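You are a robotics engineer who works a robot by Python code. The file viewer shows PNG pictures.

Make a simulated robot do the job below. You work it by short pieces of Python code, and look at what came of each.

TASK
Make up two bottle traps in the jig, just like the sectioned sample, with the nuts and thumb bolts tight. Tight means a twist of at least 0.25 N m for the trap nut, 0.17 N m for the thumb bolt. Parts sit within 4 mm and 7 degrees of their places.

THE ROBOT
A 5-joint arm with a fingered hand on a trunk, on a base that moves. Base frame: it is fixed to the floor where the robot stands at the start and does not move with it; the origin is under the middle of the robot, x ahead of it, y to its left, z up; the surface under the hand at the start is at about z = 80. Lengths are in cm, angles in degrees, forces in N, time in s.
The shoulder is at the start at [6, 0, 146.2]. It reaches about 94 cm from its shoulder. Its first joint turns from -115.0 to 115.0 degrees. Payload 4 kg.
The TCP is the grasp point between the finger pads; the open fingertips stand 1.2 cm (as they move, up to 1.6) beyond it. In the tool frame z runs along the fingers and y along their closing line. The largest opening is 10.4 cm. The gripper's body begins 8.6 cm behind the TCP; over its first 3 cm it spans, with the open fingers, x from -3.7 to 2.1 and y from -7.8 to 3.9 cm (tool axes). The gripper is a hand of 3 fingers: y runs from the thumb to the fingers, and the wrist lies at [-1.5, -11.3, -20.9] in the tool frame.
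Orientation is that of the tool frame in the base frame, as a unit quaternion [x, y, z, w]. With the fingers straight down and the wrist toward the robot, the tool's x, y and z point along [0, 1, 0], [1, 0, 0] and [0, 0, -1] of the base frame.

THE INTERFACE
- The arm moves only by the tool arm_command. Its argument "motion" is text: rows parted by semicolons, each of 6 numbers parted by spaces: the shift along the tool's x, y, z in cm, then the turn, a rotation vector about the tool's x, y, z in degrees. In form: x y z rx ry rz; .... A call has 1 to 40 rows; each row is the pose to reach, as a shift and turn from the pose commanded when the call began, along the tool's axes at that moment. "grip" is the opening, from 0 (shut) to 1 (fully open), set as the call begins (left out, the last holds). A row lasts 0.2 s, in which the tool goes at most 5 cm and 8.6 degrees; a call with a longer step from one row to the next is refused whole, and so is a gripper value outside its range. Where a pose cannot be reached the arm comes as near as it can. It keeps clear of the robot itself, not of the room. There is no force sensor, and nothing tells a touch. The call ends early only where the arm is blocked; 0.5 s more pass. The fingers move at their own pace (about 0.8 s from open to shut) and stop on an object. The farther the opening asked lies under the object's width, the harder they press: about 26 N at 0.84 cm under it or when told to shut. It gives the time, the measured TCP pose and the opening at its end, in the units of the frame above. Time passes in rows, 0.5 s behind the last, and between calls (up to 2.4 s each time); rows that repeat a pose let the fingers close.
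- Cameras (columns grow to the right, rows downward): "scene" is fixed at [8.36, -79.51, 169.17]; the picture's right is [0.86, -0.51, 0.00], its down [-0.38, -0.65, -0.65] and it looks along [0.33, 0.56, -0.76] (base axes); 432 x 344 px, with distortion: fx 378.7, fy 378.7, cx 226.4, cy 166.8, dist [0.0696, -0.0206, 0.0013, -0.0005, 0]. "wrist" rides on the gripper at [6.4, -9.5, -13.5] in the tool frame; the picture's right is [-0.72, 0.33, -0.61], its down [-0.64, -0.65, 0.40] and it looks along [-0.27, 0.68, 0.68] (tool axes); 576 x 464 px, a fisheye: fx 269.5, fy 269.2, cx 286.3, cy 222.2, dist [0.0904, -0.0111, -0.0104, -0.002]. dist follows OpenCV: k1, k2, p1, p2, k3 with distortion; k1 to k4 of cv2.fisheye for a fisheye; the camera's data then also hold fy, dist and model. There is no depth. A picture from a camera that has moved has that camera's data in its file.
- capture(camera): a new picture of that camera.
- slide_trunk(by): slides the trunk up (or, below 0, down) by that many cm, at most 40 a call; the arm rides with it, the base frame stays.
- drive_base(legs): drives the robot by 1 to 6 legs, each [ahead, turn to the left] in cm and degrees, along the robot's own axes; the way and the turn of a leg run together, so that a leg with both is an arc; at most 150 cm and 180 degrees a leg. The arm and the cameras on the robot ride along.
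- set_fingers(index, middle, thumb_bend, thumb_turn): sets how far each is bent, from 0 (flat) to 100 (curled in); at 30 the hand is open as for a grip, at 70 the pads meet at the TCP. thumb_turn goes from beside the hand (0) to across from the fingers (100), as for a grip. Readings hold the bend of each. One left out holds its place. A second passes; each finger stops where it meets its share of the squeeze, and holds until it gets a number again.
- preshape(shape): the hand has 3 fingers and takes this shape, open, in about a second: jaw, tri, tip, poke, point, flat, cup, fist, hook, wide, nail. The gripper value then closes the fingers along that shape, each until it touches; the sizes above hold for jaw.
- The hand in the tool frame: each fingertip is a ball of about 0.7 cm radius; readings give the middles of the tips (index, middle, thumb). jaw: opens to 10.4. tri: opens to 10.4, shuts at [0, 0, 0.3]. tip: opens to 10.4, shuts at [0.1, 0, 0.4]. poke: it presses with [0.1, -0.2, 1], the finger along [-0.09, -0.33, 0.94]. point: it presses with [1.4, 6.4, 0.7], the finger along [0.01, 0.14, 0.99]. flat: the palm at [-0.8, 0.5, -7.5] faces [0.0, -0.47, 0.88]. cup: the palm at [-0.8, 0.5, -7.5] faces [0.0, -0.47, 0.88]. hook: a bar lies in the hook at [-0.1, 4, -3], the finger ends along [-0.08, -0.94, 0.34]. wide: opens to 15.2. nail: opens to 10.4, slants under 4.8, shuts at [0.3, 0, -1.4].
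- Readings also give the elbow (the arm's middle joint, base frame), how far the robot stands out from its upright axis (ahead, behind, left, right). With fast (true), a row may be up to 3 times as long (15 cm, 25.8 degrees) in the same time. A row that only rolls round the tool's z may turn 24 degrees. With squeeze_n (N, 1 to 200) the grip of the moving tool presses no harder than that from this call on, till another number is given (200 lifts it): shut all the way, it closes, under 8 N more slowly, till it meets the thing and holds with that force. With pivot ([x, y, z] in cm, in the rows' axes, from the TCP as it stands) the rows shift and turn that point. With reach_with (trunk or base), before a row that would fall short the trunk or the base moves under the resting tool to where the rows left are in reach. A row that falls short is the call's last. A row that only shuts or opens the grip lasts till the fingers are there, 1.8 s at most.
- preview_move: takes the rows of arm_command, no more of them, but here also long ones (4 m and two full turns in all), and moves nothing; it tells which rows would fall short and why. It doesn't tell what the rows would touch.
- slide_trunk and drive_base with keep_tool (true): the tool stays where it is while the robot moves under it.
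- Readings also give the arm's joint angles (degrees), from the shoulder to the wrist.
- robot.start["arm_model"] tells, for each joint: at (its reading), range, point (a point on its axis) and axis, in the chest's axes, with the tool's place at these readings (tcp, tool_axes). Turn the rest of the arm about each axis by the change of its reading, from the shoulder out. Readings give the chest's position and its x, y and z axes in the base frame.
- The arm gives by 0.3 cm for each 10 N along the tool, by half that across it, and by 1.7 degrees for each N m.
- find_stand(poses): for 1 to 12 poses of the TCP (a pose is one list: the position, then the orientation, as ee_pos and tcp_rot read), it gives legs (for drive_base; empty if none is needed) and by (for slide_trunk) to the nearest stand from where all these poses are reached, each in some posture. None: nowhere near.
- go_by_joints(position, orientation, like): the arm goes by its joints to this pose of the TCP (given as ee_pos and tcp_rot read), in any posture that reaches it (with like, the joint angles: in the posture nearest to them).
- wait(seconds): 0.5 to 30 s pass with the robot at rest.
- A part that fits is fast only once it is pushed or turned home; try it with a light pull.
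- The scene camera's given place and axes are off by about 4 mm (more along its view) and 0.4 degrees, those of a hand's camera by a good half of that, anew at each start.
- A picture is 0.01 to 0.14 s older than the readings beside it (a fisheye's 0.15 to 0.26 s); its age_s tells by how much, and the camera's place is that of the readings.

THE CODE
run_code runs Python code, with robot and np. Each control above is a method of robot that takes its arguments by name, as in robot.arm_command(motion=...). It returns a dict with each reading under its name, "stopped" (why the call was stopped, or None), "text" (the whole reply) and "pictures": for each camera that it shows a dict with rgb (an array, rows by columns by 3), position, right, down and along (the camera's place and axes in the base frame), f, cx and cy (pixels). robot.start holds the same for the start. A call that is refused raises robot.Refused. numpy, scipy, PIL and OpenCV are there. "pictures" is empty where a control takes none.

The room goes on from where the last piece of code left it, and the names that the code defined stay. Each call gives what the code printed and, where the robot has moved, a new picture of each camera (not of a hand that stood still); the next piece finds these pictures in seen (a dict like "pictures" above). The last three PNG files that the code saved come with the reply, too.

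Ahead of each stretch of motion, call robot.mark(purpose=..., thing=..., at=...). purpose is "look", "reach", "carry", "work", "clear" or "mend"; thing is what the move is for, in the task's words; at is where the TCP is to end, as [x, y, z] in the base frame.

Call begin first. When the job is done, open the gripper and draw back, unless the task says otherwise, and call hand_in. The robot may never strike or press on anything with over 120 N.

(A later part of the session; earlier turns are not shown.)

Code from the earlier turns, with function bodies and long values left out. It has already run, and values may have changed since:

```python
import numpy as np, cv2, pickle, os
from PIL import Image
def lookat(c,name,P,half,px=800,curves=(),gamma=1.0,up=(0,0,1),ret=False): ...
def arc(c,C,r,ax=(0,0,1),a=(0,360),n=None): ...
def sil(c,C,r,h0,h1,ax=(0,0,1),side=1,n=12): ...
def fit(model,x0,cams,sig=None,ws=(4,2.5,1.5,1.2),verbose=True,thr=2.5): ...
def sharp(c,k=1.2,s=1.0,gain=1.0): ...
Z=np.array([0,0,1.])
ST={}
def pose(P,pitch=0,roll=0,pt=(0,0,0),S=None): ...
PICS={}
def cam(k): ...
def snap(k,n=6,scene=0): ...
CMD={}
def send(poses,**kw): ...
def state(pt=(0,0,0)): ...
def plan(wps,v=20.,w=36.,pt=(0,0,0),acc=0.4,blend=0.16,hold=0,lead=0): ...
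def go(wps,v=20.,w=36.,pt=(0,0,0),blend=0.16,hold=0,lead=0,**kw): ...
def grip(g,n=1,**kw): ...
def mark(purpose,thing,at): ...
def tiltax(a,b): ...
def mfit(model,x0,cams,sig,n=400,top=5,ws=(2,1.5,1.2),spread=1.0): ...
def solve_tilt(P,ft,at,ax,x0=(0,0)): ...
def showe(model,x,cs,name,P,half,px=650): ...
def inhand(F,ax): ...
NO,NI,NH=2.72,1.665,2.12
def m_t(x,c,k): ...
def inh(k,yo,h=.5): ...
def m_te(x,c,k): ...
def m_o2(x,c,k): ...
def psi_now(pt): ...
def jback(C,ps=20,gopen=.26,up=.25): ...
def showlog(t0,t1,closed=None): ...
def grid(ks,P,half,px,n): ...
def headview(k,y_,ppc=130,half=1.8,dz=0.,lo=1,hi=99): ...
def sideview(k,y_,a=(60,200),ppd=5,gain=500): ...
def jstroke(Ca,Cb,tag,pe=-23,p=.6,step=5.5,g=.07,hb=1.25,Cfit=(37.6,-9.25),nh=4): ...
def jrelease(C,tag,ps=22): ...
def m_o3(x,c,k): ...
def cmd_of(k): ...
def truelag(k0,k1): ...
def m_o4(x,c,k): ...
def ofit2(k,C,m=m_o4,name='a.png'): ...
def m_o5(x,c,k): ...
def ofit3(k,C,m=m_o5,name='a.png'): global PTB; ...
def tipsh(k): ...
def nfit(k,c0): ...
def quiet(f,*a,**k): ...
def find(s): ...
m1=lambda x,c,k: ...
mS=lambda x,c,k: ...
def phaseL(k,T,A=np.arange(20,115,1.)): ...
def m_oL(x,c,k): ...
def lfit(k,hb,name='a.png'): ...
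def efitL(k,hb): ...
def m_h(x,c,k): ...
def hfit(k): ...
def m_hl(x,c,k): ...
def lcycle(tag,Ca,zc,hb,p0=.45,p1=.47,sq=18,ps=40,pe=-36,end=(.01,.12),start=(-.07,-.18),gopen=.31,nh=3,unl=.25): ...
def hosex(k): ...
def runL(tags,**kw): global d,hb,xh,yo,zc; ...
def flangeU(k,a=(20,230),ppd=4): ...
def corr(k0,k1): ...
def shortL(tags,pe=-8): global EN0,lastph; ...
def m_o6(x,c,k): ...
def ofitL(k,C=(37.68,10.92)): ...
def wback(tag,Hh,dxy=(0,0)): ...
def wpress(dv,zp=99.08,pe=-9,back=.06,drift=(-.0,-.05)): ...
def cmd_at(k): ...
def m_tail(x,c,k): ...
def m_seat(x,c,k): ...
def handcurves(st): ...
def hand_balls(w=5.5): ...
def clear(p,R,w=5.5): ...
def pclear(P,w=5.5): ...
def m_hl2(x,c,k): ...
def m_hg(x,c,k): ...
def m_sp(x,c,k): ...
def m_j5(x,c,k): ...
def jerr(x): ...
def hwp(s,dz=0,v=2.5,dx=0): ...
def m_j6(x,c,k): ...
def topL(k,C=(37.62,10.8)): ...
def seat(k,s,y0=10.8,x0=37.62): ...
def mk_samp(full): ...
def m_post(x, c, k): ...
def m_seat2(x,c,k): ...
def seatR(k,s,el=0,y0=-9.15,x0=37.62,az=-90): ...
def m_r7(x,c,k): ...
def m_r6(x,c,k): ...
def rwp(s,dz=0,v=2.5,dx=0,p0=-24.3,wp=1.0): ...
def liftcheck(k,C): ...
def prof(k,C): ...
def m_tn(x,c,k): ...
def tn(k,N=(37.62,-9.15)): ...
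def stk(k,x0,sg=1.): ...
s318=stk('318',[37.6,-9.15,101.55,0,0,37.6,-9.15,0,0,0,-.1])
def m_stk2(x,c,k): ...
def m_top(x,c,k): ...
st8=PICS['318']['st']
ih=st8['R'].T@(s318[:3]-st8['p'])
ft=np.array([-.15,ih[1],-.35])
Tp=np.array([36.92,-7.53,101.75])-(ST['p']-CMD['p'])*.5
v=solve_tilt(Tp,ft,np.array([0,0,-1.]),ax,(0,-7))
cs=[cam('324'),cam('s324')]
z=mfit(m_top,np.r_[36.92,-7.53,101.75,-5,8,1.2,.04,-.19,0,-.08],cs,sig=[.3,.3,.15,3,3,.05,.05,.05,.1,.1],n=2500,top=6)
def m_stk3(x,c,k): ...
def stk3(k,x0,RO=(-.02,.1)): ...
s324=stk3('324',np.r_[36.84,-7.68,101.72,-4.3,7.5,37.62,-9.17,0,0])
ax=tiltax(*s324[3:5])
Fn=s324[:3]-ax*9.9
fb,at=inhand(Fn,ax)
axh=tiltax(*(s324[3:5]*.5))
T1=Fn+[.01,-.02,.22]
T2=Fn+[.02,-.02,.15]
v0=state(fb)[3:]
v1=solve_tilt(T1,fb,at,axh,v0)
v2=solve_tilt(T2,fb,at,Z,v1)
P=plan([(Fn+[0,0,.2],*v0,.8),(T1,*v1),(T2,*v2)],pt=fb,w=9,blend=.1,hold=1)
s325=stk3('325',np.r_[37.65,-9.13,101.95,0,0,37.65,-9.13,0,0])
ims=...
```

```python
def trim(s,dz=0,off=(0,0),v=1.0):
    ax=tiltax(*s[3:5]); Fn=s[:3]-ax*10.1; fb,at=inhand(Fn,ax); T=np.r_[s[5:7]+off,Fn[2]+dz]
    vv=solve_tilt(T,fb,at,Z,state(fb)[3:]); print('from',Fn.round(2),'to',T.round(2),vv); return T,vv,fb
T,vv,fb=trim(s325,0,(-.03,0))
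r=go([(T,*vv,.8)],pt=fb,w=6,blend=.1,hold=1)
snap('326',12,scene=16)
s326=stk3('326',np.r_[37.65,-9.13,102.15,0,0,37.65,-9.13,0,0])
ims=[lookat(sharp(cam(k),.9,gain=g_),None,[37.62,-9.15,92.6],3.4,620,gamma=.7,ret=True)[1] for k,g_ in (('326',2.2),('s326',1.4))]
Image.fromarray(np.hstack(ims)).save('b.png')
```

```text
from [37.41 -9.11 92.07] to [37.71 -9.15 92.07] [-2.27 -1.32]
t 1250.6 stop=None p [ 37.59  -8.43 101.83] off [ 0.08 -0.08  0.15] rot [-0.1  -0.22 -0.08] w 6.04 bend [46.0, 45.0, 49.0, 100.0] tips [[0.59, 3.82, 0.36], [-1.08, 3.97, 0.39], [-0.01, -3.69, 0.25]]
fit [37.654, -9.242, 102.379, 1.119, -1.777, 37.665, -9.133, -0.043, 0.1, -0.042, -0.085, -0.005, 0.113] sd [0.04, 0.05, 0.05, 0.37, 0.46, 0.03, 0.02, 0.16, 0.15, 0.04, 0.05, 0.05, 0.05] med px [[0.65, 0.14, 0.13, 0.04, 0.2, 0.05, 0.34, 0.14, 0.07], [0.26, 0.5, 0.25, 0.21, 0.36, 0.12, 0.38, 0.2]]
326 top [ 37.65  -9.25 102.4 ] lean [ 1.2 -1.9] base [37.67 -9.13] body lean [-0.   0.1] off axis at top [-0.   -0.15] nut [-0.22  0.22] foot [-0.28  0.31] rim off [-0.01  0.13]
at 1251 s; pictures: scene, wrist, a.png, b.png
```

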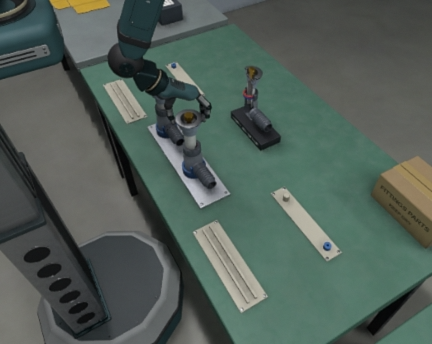

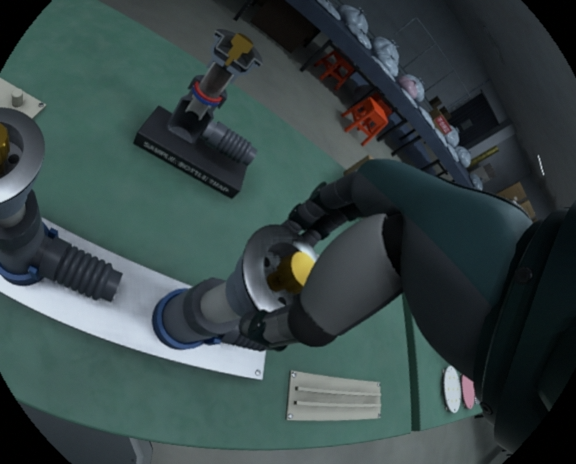

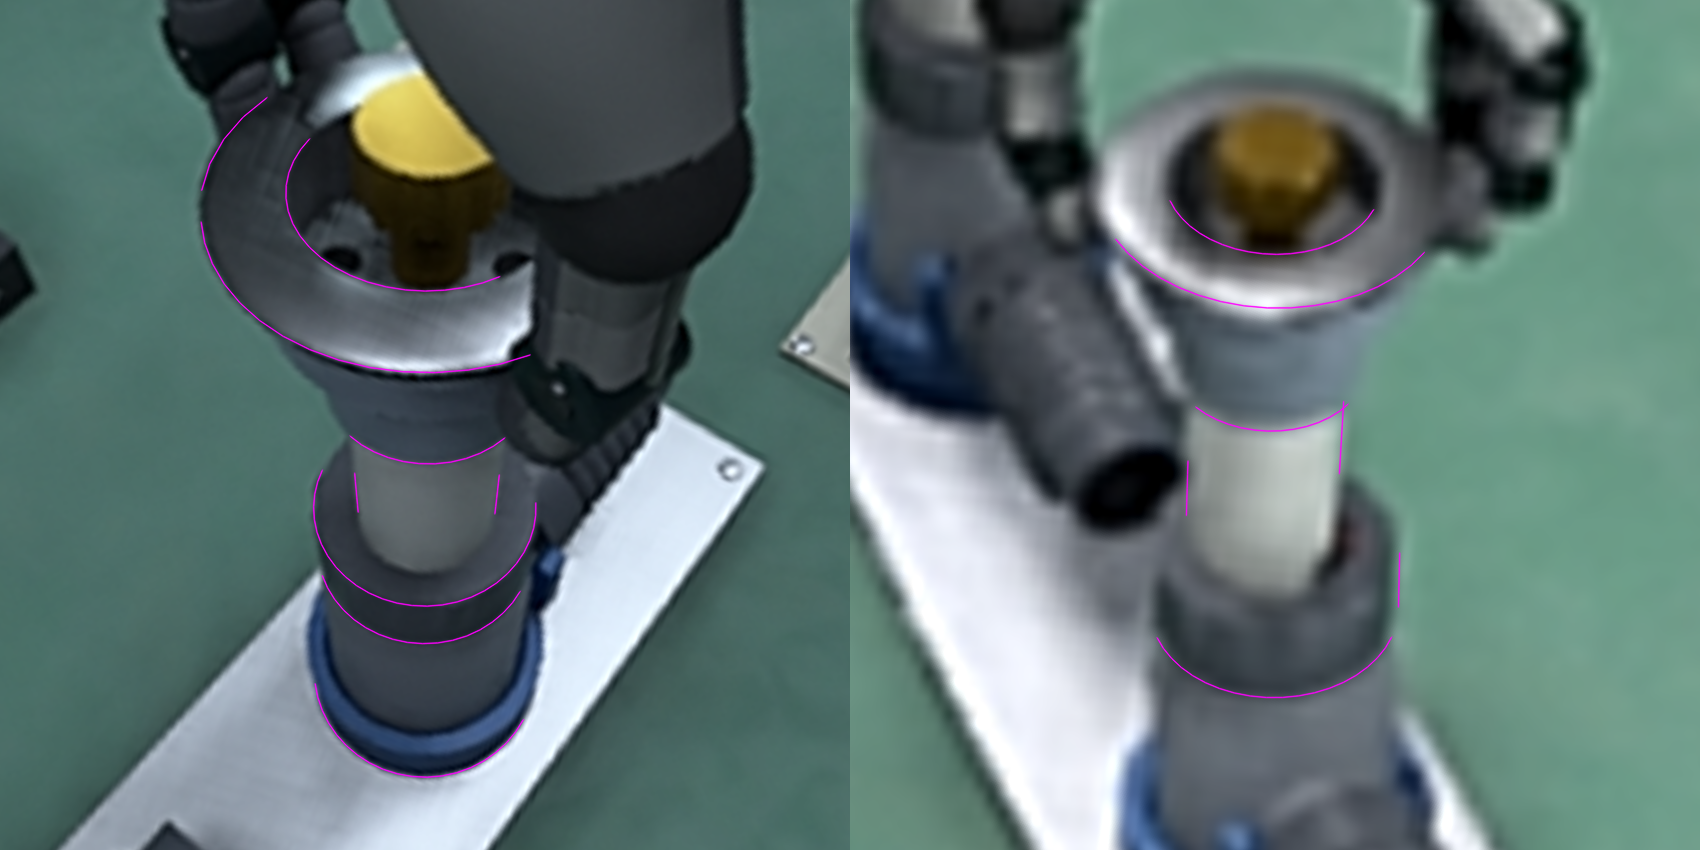

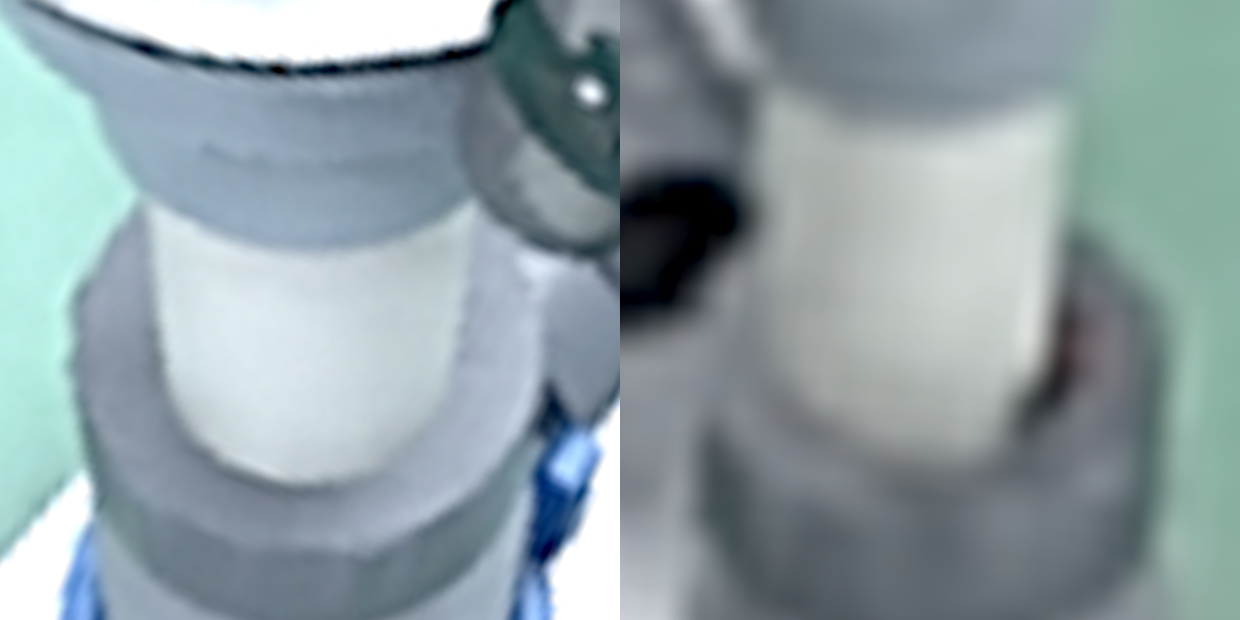

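```python
ax=tiltax(*s326[3:5]); print(ST['R'].T@(s326[:3]-ST['p']),ST['R'].T@ax)
for k in ['233','234','71']:
    print(k,PICS[k]['st']['fingertips'])
ft=CMD['R'].T@(s326[:3]-CMD['p']); Tp=s326[:3]-[0,0,.28]      # rim top once the shoulder rests on the nut
off=ST['p']-CMD['p']; ft2=np.array([-.15,.12,-1.85])
Tq=Tp-off*.7+[.02,.05,0]; v2=solve_tilt(Tq,ft2,np.array([0,0,-1.]),ax,(0,0)); print(v2,pose(Tq,*v2,ft2)[0],CMD['p'])
S0=state(ft2)
P=plan([(S0[:3]-[0,0,.4],S0[3],S0[4],1.2),(Tq,*v2,1.5)],pt=ft2,w=8,blend=.1,hold=1)
mark('mend','dip tube with waste cup',P[-1][0])
r=send(P,grip=0,squeeze_n=4)
snap('327',12,scene=16)
s327=stk3('327',np.r_[37.65,-9.2,102.1,1,-1.5,37.65,-9.13,0,0]); print(ST['R'].T@(s327[:3]-ST['p']),ST['R'].T@tiltax(*s327[3:5]))
```

```text
[-0.78  0.31 -0.55] [-0.04  0.07 -1.  ]
233 [[0.64, 3.12, 0.26], [-1.24, 2.99, 0.42], [-0.07, -3.51, 0.3]]
234 [[0.59, 3.07, 0.42], [-1.04, 3.01, 0.35], [-0.07, -3.51, 0.3]]
71 [[0.55, 2.65, 0.42], [-0.99, 2.67, 0.35], [0.11, -3.83, 0.26]]
[1.76 2.42] [ 37.51  -8.89 100.18] [ 37.51  -8.35 101.68]
t 1252.5 stop=None p [ 37.51  -9.05 100.41] off [ 0.   -0.16  0.23] rot [-0.14  0.07 -0.04] w 5.54 bend [48.0, 48.0, 49.0, 100.0] tips [[0.69, 3.5, 0.38], [-1.11, 3.57, 0.4], [0.0, -3.46, 0.3]]
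fit [37.683, -9.953, 102.091, 3.21, -3.529, 37.485, -9.134, -0.852, -1.165, 0.043, -0.035, -0.044, 0.064] sd [0.05, 0.05, 0.05, 0.37, 0.5, 0.03, 0.02, 0.16, 0.15, 0.04, 0.05, 0.05, 0.06] med px [[0.21, 0.16, 0.34, 0.26, 0.19, 0.03, 0.23, 0.23, 0.06], [0.19, 0.3, 0.33, 0.17, 0.41, 0.1, 0.12, 0.48]]
327 top [ 37.68 -10.01 102.08] lean [ 3.2 -4. ] base [37.48 -9.13] body lean [-0.8 -1.2] off axis at top [ 0.51 -0.44] nut [-0.21  0.05] foot [-0.42  0.19] rim off [-0.04  0.12]
[-0.8   0.45 -1.7 ] [-0.02  0.05 -1.  ]
at 1253 s; pictures: scene, wrist, a.png
```

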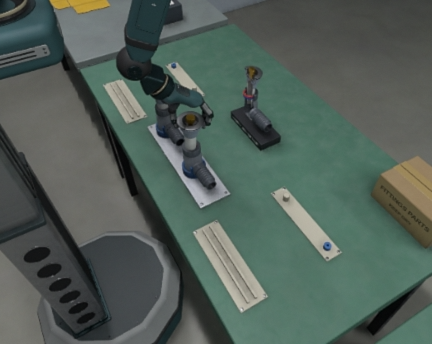

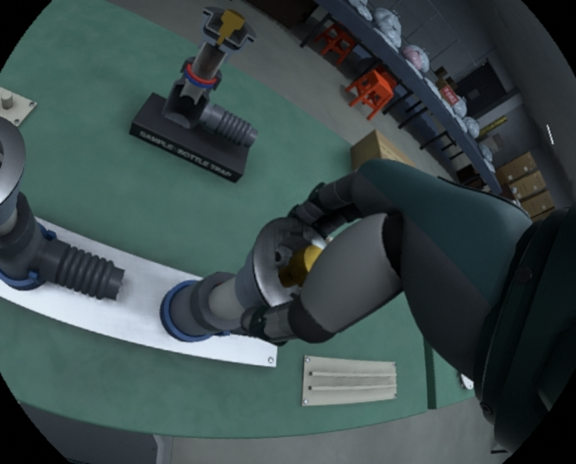

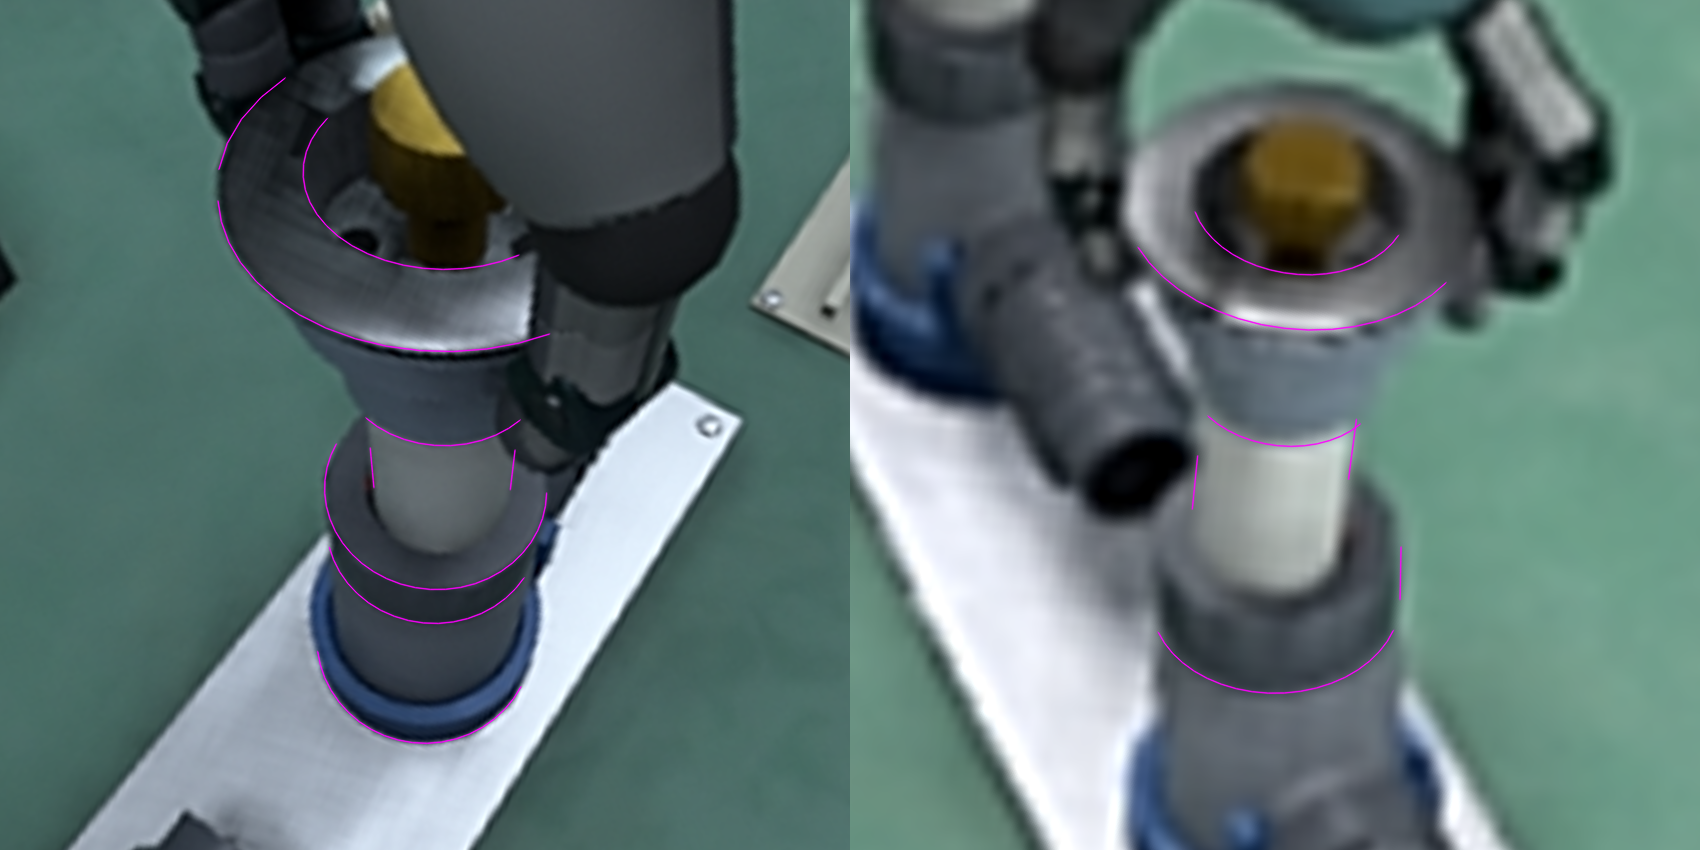

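```python
ft2=np.array([-.1,.25,-1.75]); Tq=np.array([38.05,-10.1,102.0])-(ST['p']-CMD['p'])*.5
v2=solve_tilt(Tq,ft2,np.array([0,0,-1.]),tiltax(4,-4.5),(0,0)); print(v2,pose(Tq,*v2,ft2)[0],CMD['p'])
P=plan([(Tq,*v2,2.)],pt=ft2,w=12,blend=.1,hold=1,lead=1)
mark('mend','dip tube with waste cup',P[-1][0])
r=send(P,grip=.76)
snap('328',12,scene=16)
s328=stk3('328',np.r_[38.2,-10.2,101.9,4.5,-5,37.6,-9.13,0,0]); print(ST['R'].T@(s328[:3]-ST['p']),ST['R'].T@tiltax(*s328[3:5]))
```

```text
[5.39 4.74] [ 37.74  -9.69 100.17] [ 37.51  -8.89 100.18]
t 1254.9 stop=None p [ 37.81  -9.71 100.2 ] off [ 0.07 -0.02  0.03] rot [-0.12 -0.19  0.01] w 8.08 bend [40.0, 40.0, 39.0, 99.0] tips [[0.71, 4.59, 0.42], [-1.05, 4.58, 0.34], [0.05, -4.79, 0.29]]
fit [38.296, -10.762, 101.721, 4.269, -9.464, 37.548, -8.993, 0.045, -0.173, 0.052, -0.162, -0.024, 0.101] sd [0.04, 0.04, 0.05, 0.3, 0.45, 0.03, 0.02, 0.17, 0.14, 0.04, 0.05, 0.04, 0.05] med px [[0.07, 0.27, 0.19, 0.11, 0.07, 0.07, 0.24, 0.26, 0.06], [0.22, 0.34, 0.29, 0.16, 0.26, 0.11, 0.28, 0.26]]
328 top [ 38.29 -10.79 101.72] lean [ 4.2 -9.8] base [37.55 -8.99] body lean [ 0.1 -0.2] off axis at top [ 0.72 -1.74] nut [ 0.01 -0.09] foot [-0.23  0.46] rim off [-0.02  0.14]
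[-0.73  0.73 -1.62] [-0.08  0.05 -1.  ]
at 1255 s; pictures: scene, wrist, a.png
```

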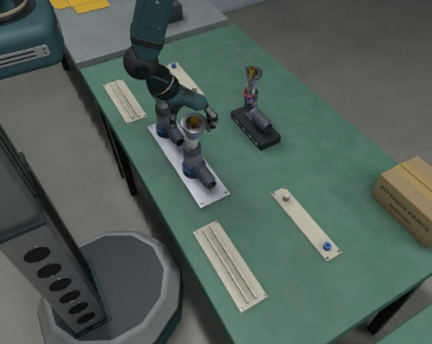

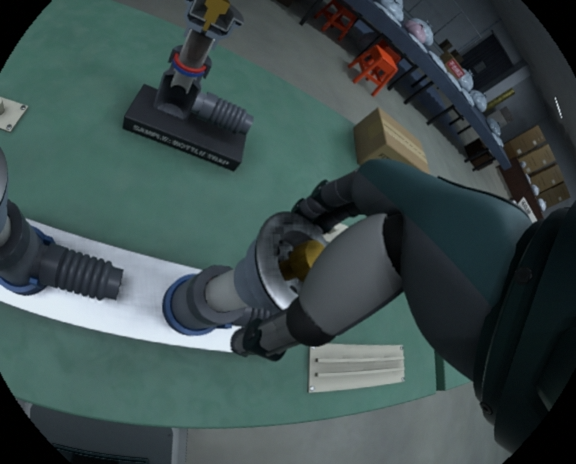

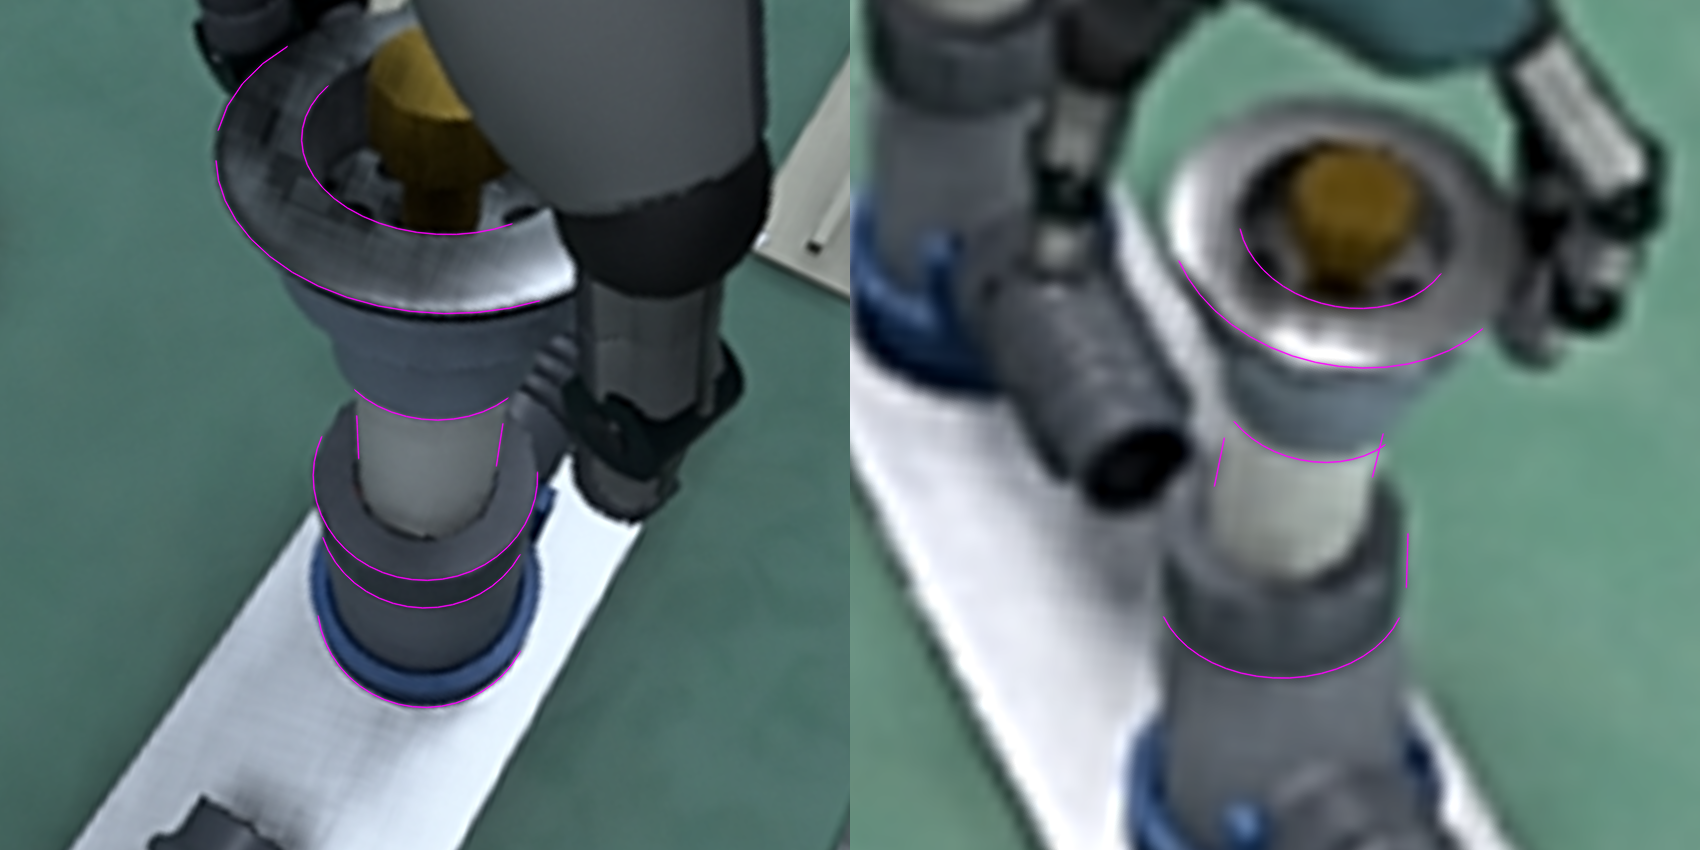

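```python
ft2=np.array([-.12,.22,-1.75]); ax=tiltax(*s328[3:5]); Tq=s328[:3]-(ST['p']-CMD['p'])*.5
v2=solve_tilt(Tq,ft2,np.array([0,0,-1.]),ax,(5,10)); print(v2,pose(Tq,*v2,ft2)[0],CMD['p'])
P=plan([(Tq,*v2,2.)],pt=ft2,w=12,blend=.1)
mark('mend','dip tube with waste cup',P[-1][0])
r=send(P)
r=grip(0,n=3,squeeze_n=5)
snap('329',12,scene=16)
s329=stk3('329',s328); print(ST['R'].T@(s329[:3]-ST['p']),ST['R'].T@tiltax(*s329[3:5]))
```

```text
[ 8.26 12.6 ] [ 38.   -10.27 100.03] [ 37.74  -9.69 100.17]
t 1256.6 stop=None p [ 38.04 -10.32 100.  ] off [ 0.04 -0.05 -0.03] rot [-0.37 -0.2  -0.02] w 8.08 bend [40.0, 40.0, 39.0, 99.0] tips [[0.71, 4.59, 0.42], [-1.05, 4.58, 0.34], [0.05, -4.79, 0.29]]
t 1258.5 stop=None p [ 38.02 -10.34  99.96] off [ 0.02 -0.07 -0.07] rot [-0.37 -0.2  -0.02] w 5.50 bend [49.0, 51.0, 48.0, 100.0] tips [[0.62, 3.51, 0.47], [-1.15, 3.17, 0.46], [0.02, -3.58, 0.23]]
fit [38.225, -10.878, 101.727, 4.612, -8.958, 37.507, -9.2, -0.256, -0.153, 0.096, -0.003, -0.033, 0.098] sd [0.05, 0.05, 0.05, 0.56, 0.72, 0.03, 0.02, 0.18, 0.15, 0.04, 0.05, 0.05, 0.06] med px [[1.45, 0.34, 0.18, 0.09, 2.03, 2.8, 0.3, 0.17, 0.15], [0.23, 0.54, 0.35, 0.04, 0.11, 0.07, 0.25, 0.27]]
329 top [ 38.22 -10.9  101.71] lean [ 4.4 -9.2] base [37.5  -9.21] body lean [-0.2 -0.1] off axis at top [ 0.8  -1.65] nut [ 0.02 -0.08] foot [-0.25  0.45] rim off [-0.04  0.12]
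[-0.18  0.21 -1.83] [ 0.01  0.   -1.  ]
at 1259 s; pictures: scene, wrist, a.png
```

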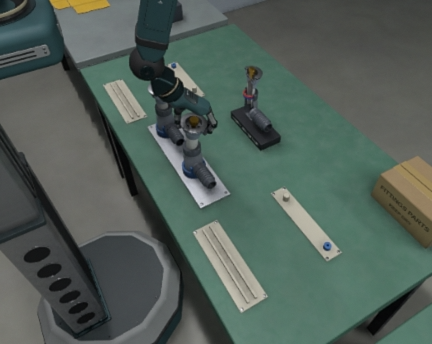

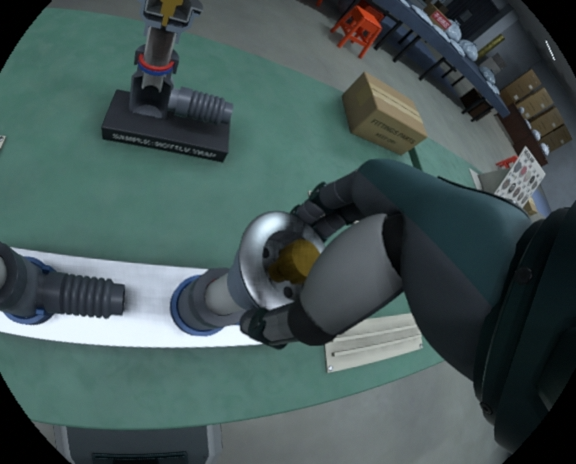

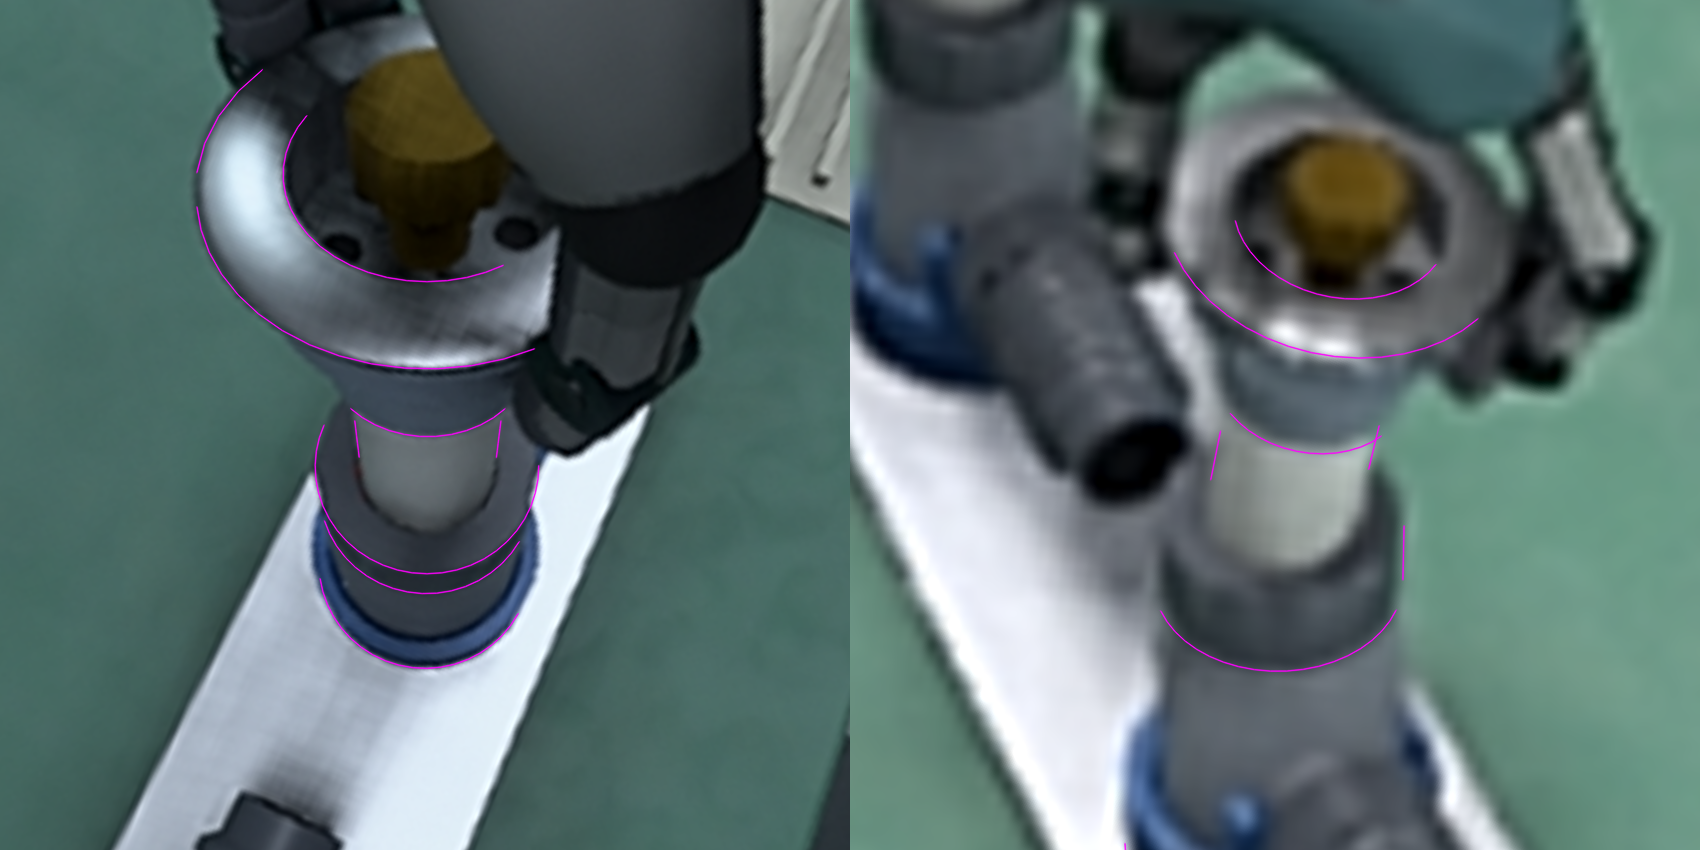

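```python
s=s329.copy(); s[3:5]=(4.3,-9.5)
ax=tiltax(*s[3:5]); Fn=s[:3]-ax*9.9; fb,at=inhand(Fn,ax); print(Fn,fb)
T2=np.r_[s[5:7],Fn[2]+.38]; T1=(Fn+T2)/2+[0,0,.15]
v0=state(fb)[3:]; v1=solve_tilt(T1,fb,at,tiltax(*(s[3:5]*.5)),v0); v2=solve_tilt(T2,fb,at,Z,v1); print(v0,v1,v2)
P=plan([(Fn+ax*.3,*v0,.8),(T1,*v1),(T2,*v2)],pt=fb,w=10,blend=.1,hold=1); print(len(P),P[-1][0])
mark('mend','dip tube with waste cup',P[-1][0])
r=send(P)
snap('330',12,scene=16)
s330=stk3('330',np.r_[37.6,-9.13,102.25,0,0,37.6,-9.13,0,0]); print(ST['R'].T@(s330[:3]-ST['p']),ST['R'].T@tiltax(*s330[3:5]))
def nutview(k):
    Image.fromarray(np.hstack([lookat(sharp(cam(kk),.9,gain=g_),None,[37.62,-9.15,92.6],3.4,620,gamma=.7,ret=True)[1] for kk,g_ in ((k,2.2),('s'+k,1.4))])).save('b.png')
nutview('330')
```

```text
[37.49 -9.27 91.97] [-0.28  0.28  8.13]
[ 8.26 12.61] [3.96 6.69] [0.15 0.49]
14 [ 37.33  -8.9  100.48]
t 1261.5 stop=None p [ 37.37  -8.94 100.46] off [ 0.04 -0.04 -0.02] rot [ 0.04 -0.35 -0.3 ] w 5.51 bend [48.0, 51.0, 47.0, 100.0] tips [[0.62, 3.51, 0.47], [-1.15, 3.17, 0.46], [-0.08, -3.71, 0.25]]
fit [37.557, -8.859, 102.209, 0.674, -0.512, 37.589, -9.068, 0.078, 0.218, 0.001, -0.117, -0.013, 0.138] sd [0.04, 0.05, 0.04, 0.34, 0.43, 0.02, 0.02, 0.15, 0.15, 0.04, 0.05, 0.04, 0.05] med px [[0.06, 0.15, 0.31, 0.04, 0.14, 0.09, 0.29, 0.17, 0.07], [0.26, 0.37, 0.27, 0.14, 0.2, 0.12, 0.21, 0.3]]
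330 top [ 37.56  -8.86 102.21] lean [ 0.7 -0.5] base [37.59 -9.07] body lean [0.1 0.2] off axis at top [-0.06  0.13] nut [-0.17  0.26] foot [-0.2  0.3] rim off [-0.02  0.14]
[ 0.15  0.16 -1.75] [ 0.    0.02 -1.  ]
at 1262 s; pictures: scene, wrist, a.png, b.png
```

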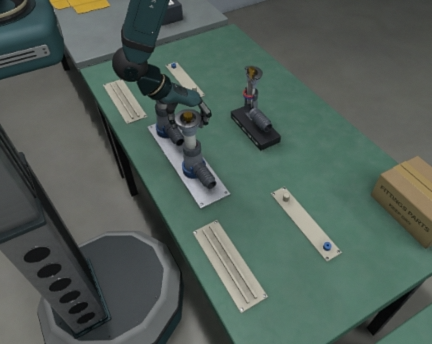

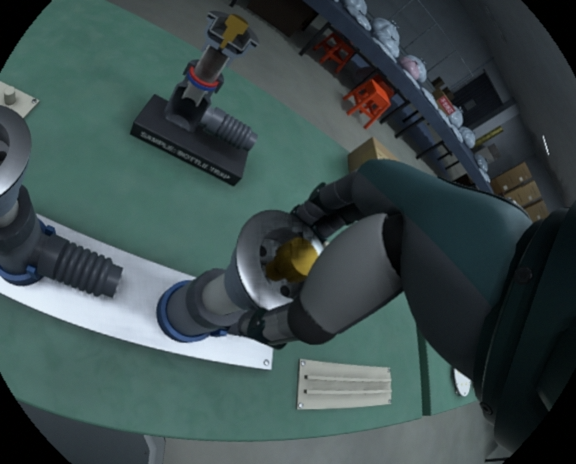

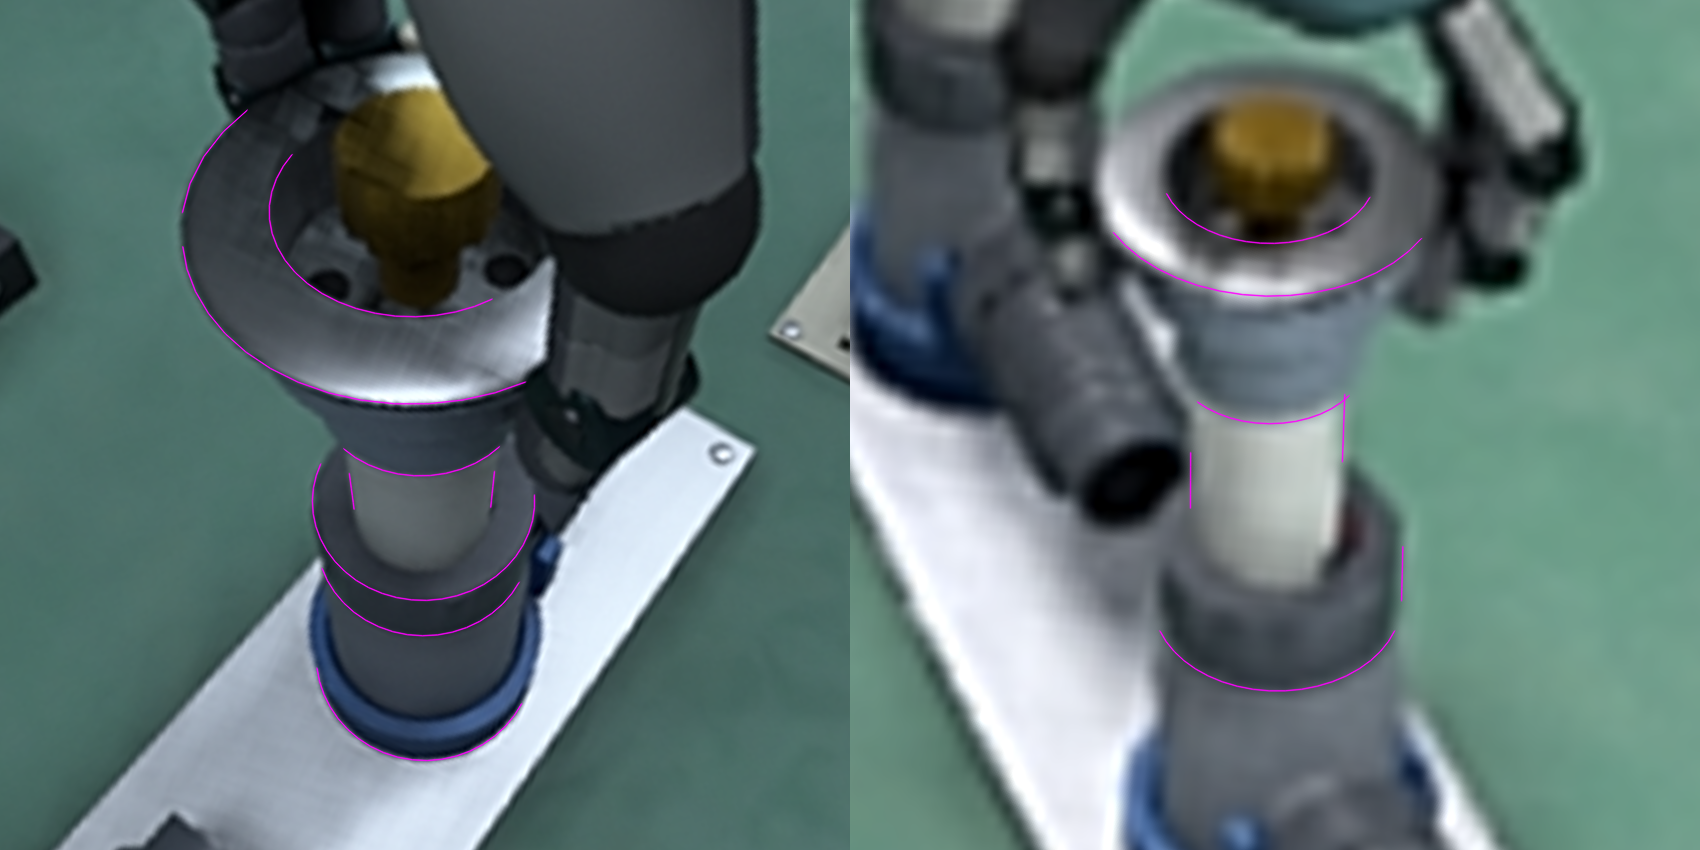

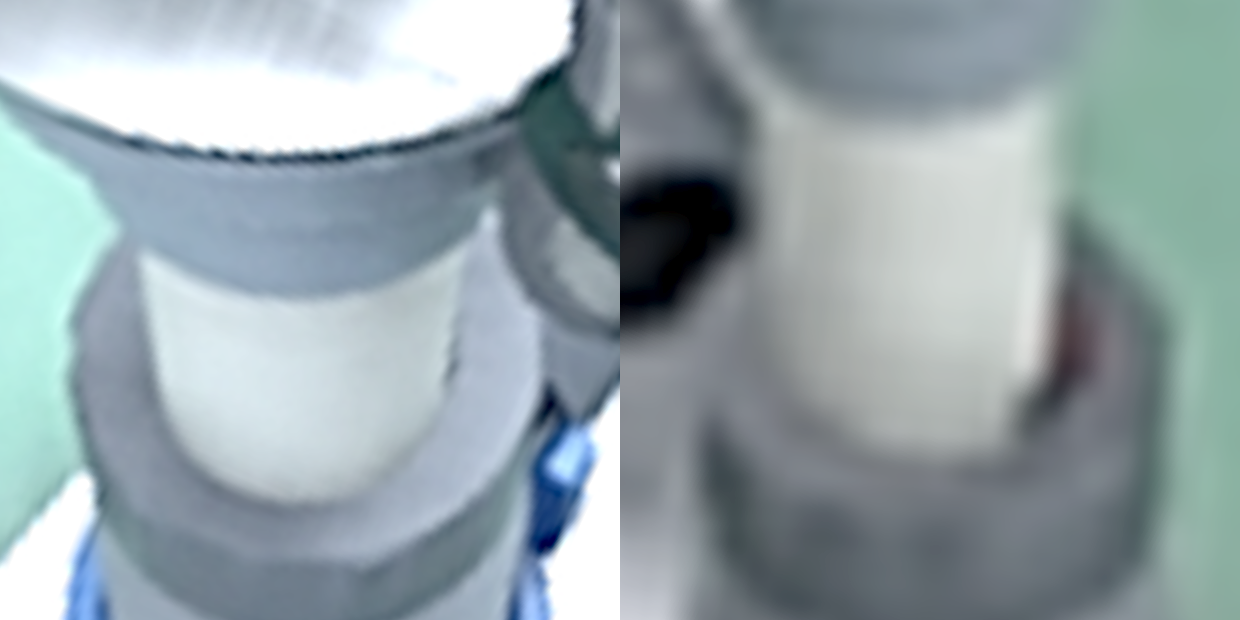

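```python
T,vv,fb=trim(s330,.08,(.02,.02))
r=go([(T,*vv,.8)],pt=fb,w=6,blend=.08,hold=1)
snap('331',12,scene=16)
s331=stk3('331',np.r_[37.6,-9.1,102.28,0,0,37.6,-9.1,0,0]); print(ST['R'].T@(s331[:3]-ST['p']),ST['R'].T@tiltax(*s331[3:5]))
nutview('331')
```

```text
from [37.43 -8.76 92.12] to [37.61 -9.05 92.2 ] [-0.7   0.05]
t 1262.6 stop=None p [ 37.46  -9.18 100.61] off [ 0.05 -0.07  0.05] rot [-0.19 -0.17  0.02] w 5.57 bend [48.0, 51.0, 47.0, 100.0] tips [[0.62, 3.51, 0.47], [-1.06, 3.03, 0.43], [-0.08, -3.71, 0.25]]
fit [37.719, -8.964, 102.284, 0.631, -0.192, 37.675, -9.006, 0.105, -0.191, -0.094, -0.137, -0.018, 0.136] sd [0.04, 0.04, 0.04, 0.35, 0.44, 0.02, 0.02, 0.15, 0.15, 0.04, 0.05, 0.04, 0.05] med px [[0.12, 0.23, 0.22, 0.11, 0.23, 0.03, 0.27, 0.16, 0.04], [0.19, 0.48, 0.11, 0.21, 0.46, 0.13, 0.23, 0.31]]
331 top [ 37.72  -8.96 102.3 ] lean [ 0.7 -0.2] base [37.68 -9.  ] body lean [ 0.1 -0.2] off axis at top [0.01 0.12] nut [-0.1   0.12] foot [-0.13  0.12] rim off [-0.03  0.14]
[ 0.29  0.2  -1.68] [-0.    0.03 -1.  ]
at 1263 s; pictures: scene, wrist, a.png, b.png
```

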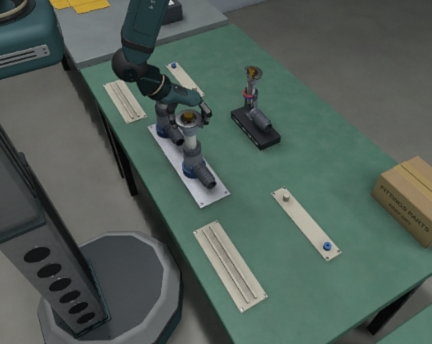

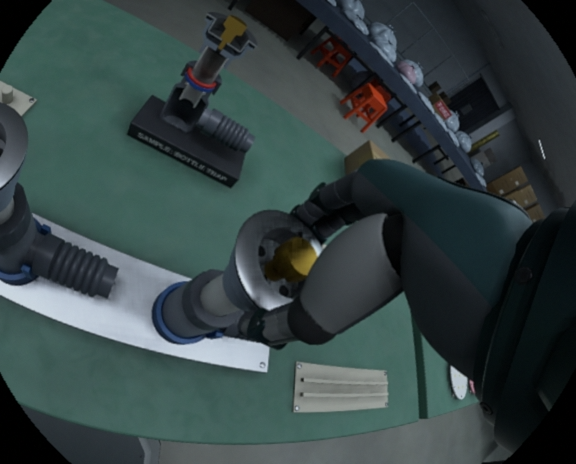

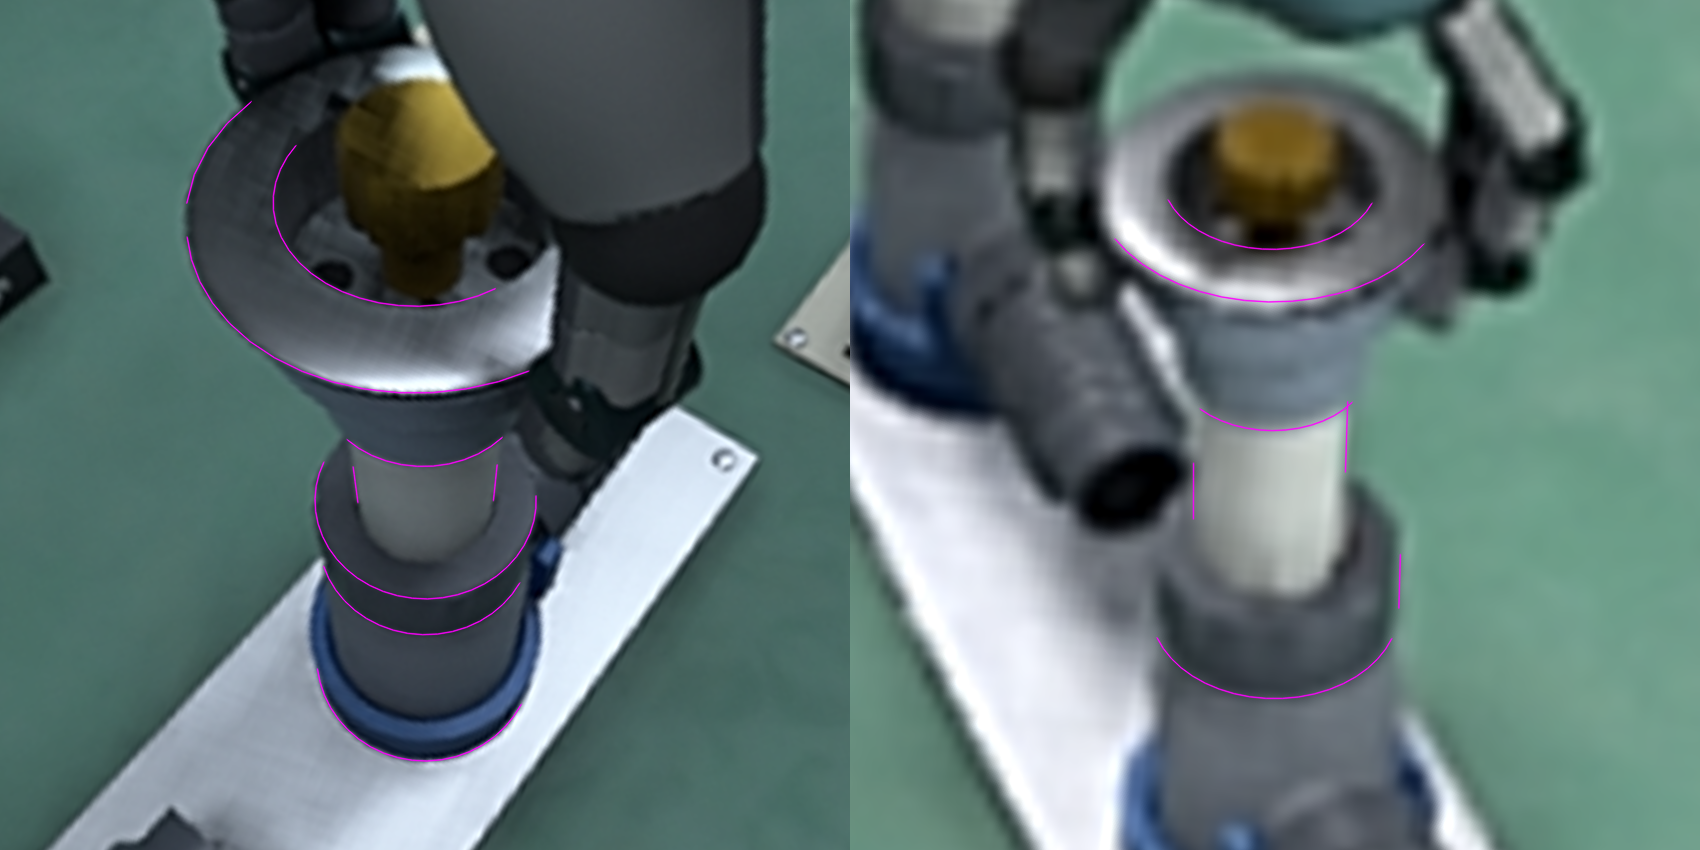

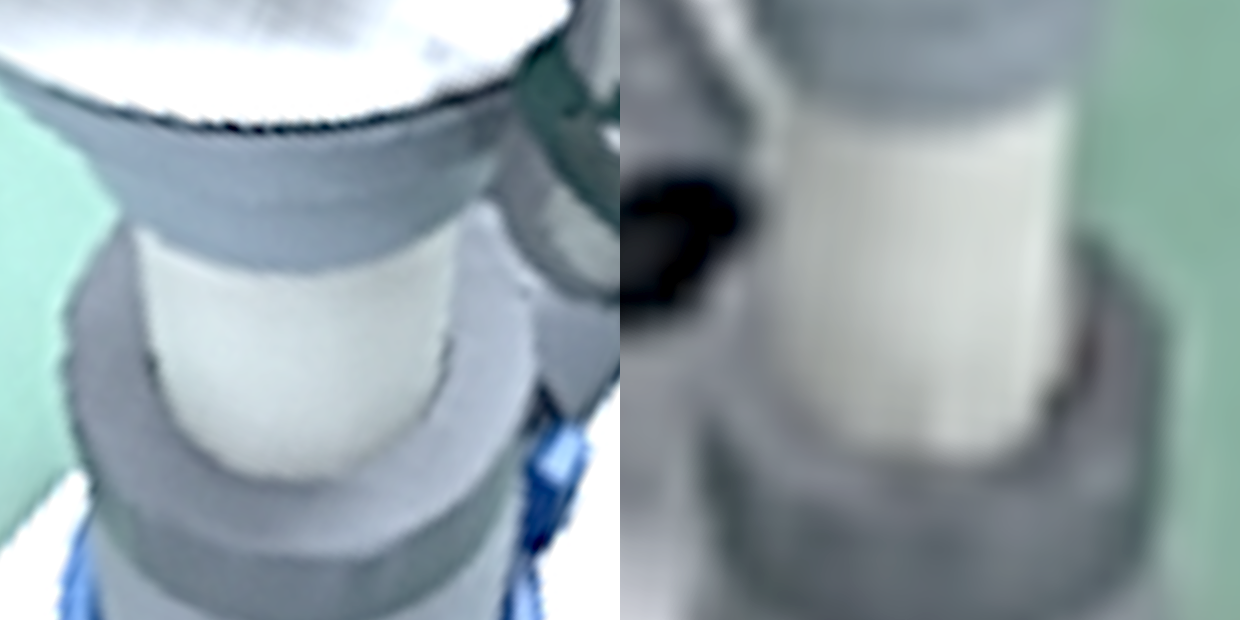

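```python
ax=tiltax(*s331[3:5]); Fn=s331[:3]-ax*10.1; fb,at=inhand(Fn,ax); vv=solve_tilt(Fn,fb,at,Z,state(fb)[3:]); print(vv)
T=Fn+[.13,-.19,0]
P=[pose(T,*vv,fb),pose(T-.05*Z,*vv,fb),pose(T-.35*Z,*vv,fb),pose(T-.62*Z,*vv,fb)]
r=send(P+[P[-1]])
snap('332',12,scene=16)
s332=stk3('332',np.r_[37.6,-9.1,101.8,0,0,37.6,-9.1,0,0]); print(ST['R'].T@(s332[:3]-ST['p']),ST['R'].T@tiltax(*s332[3:5]))
nutview('332')
```

```text
[-1.44  0.09]
t 1263.8 stop=None p [ 37.36  -9.46 100.14] off [-0.07 -0.19  0.2 ] rot [-0.21  0.09  0.15] w 5.49 bend [49.0, 52.0, 48.0, 100.0] tips [[0.62, 3.51, 0.47], [-1.06, 3.03, 0.43], [-0.06, -3.61, 0.32]]
fit [37.66, -9.082, 102.009, 1.808, 3.411, 37.583, -9.172, -0.962, -1.823, 0.067, -0.01, -0.043, 0.135] sd [0.04, 0.05, 0.04, 0.36, 0.44, 0.02, 0.02, 0.15, 0.15, 0.04, 0.05, 0.04, 0.05] med px [[0.04, 0.14, 0.3, 0.09, 0.13, 0.11, 0.33, 0.22, 0.07], [0.13, 0.31, 0.41, 0.17, 0.27, 0.09, 0.41, 0.12]]
332 top [ 37.67  -9.07 102.02] lean [1.9 3.5] base [37.58 -9.17] body lean [-1.  -1.8] off axis at top [0.44 0.77] nut [-0.06 -0.15] foot [-0.21 -0.43] rim off [-0.06  0.13]
[ 0.46  0.21 -1.88] [ 0.06  0.04 -1.  ]
at 1264 s; pictures: scene, wrist, a.png, b.png
```

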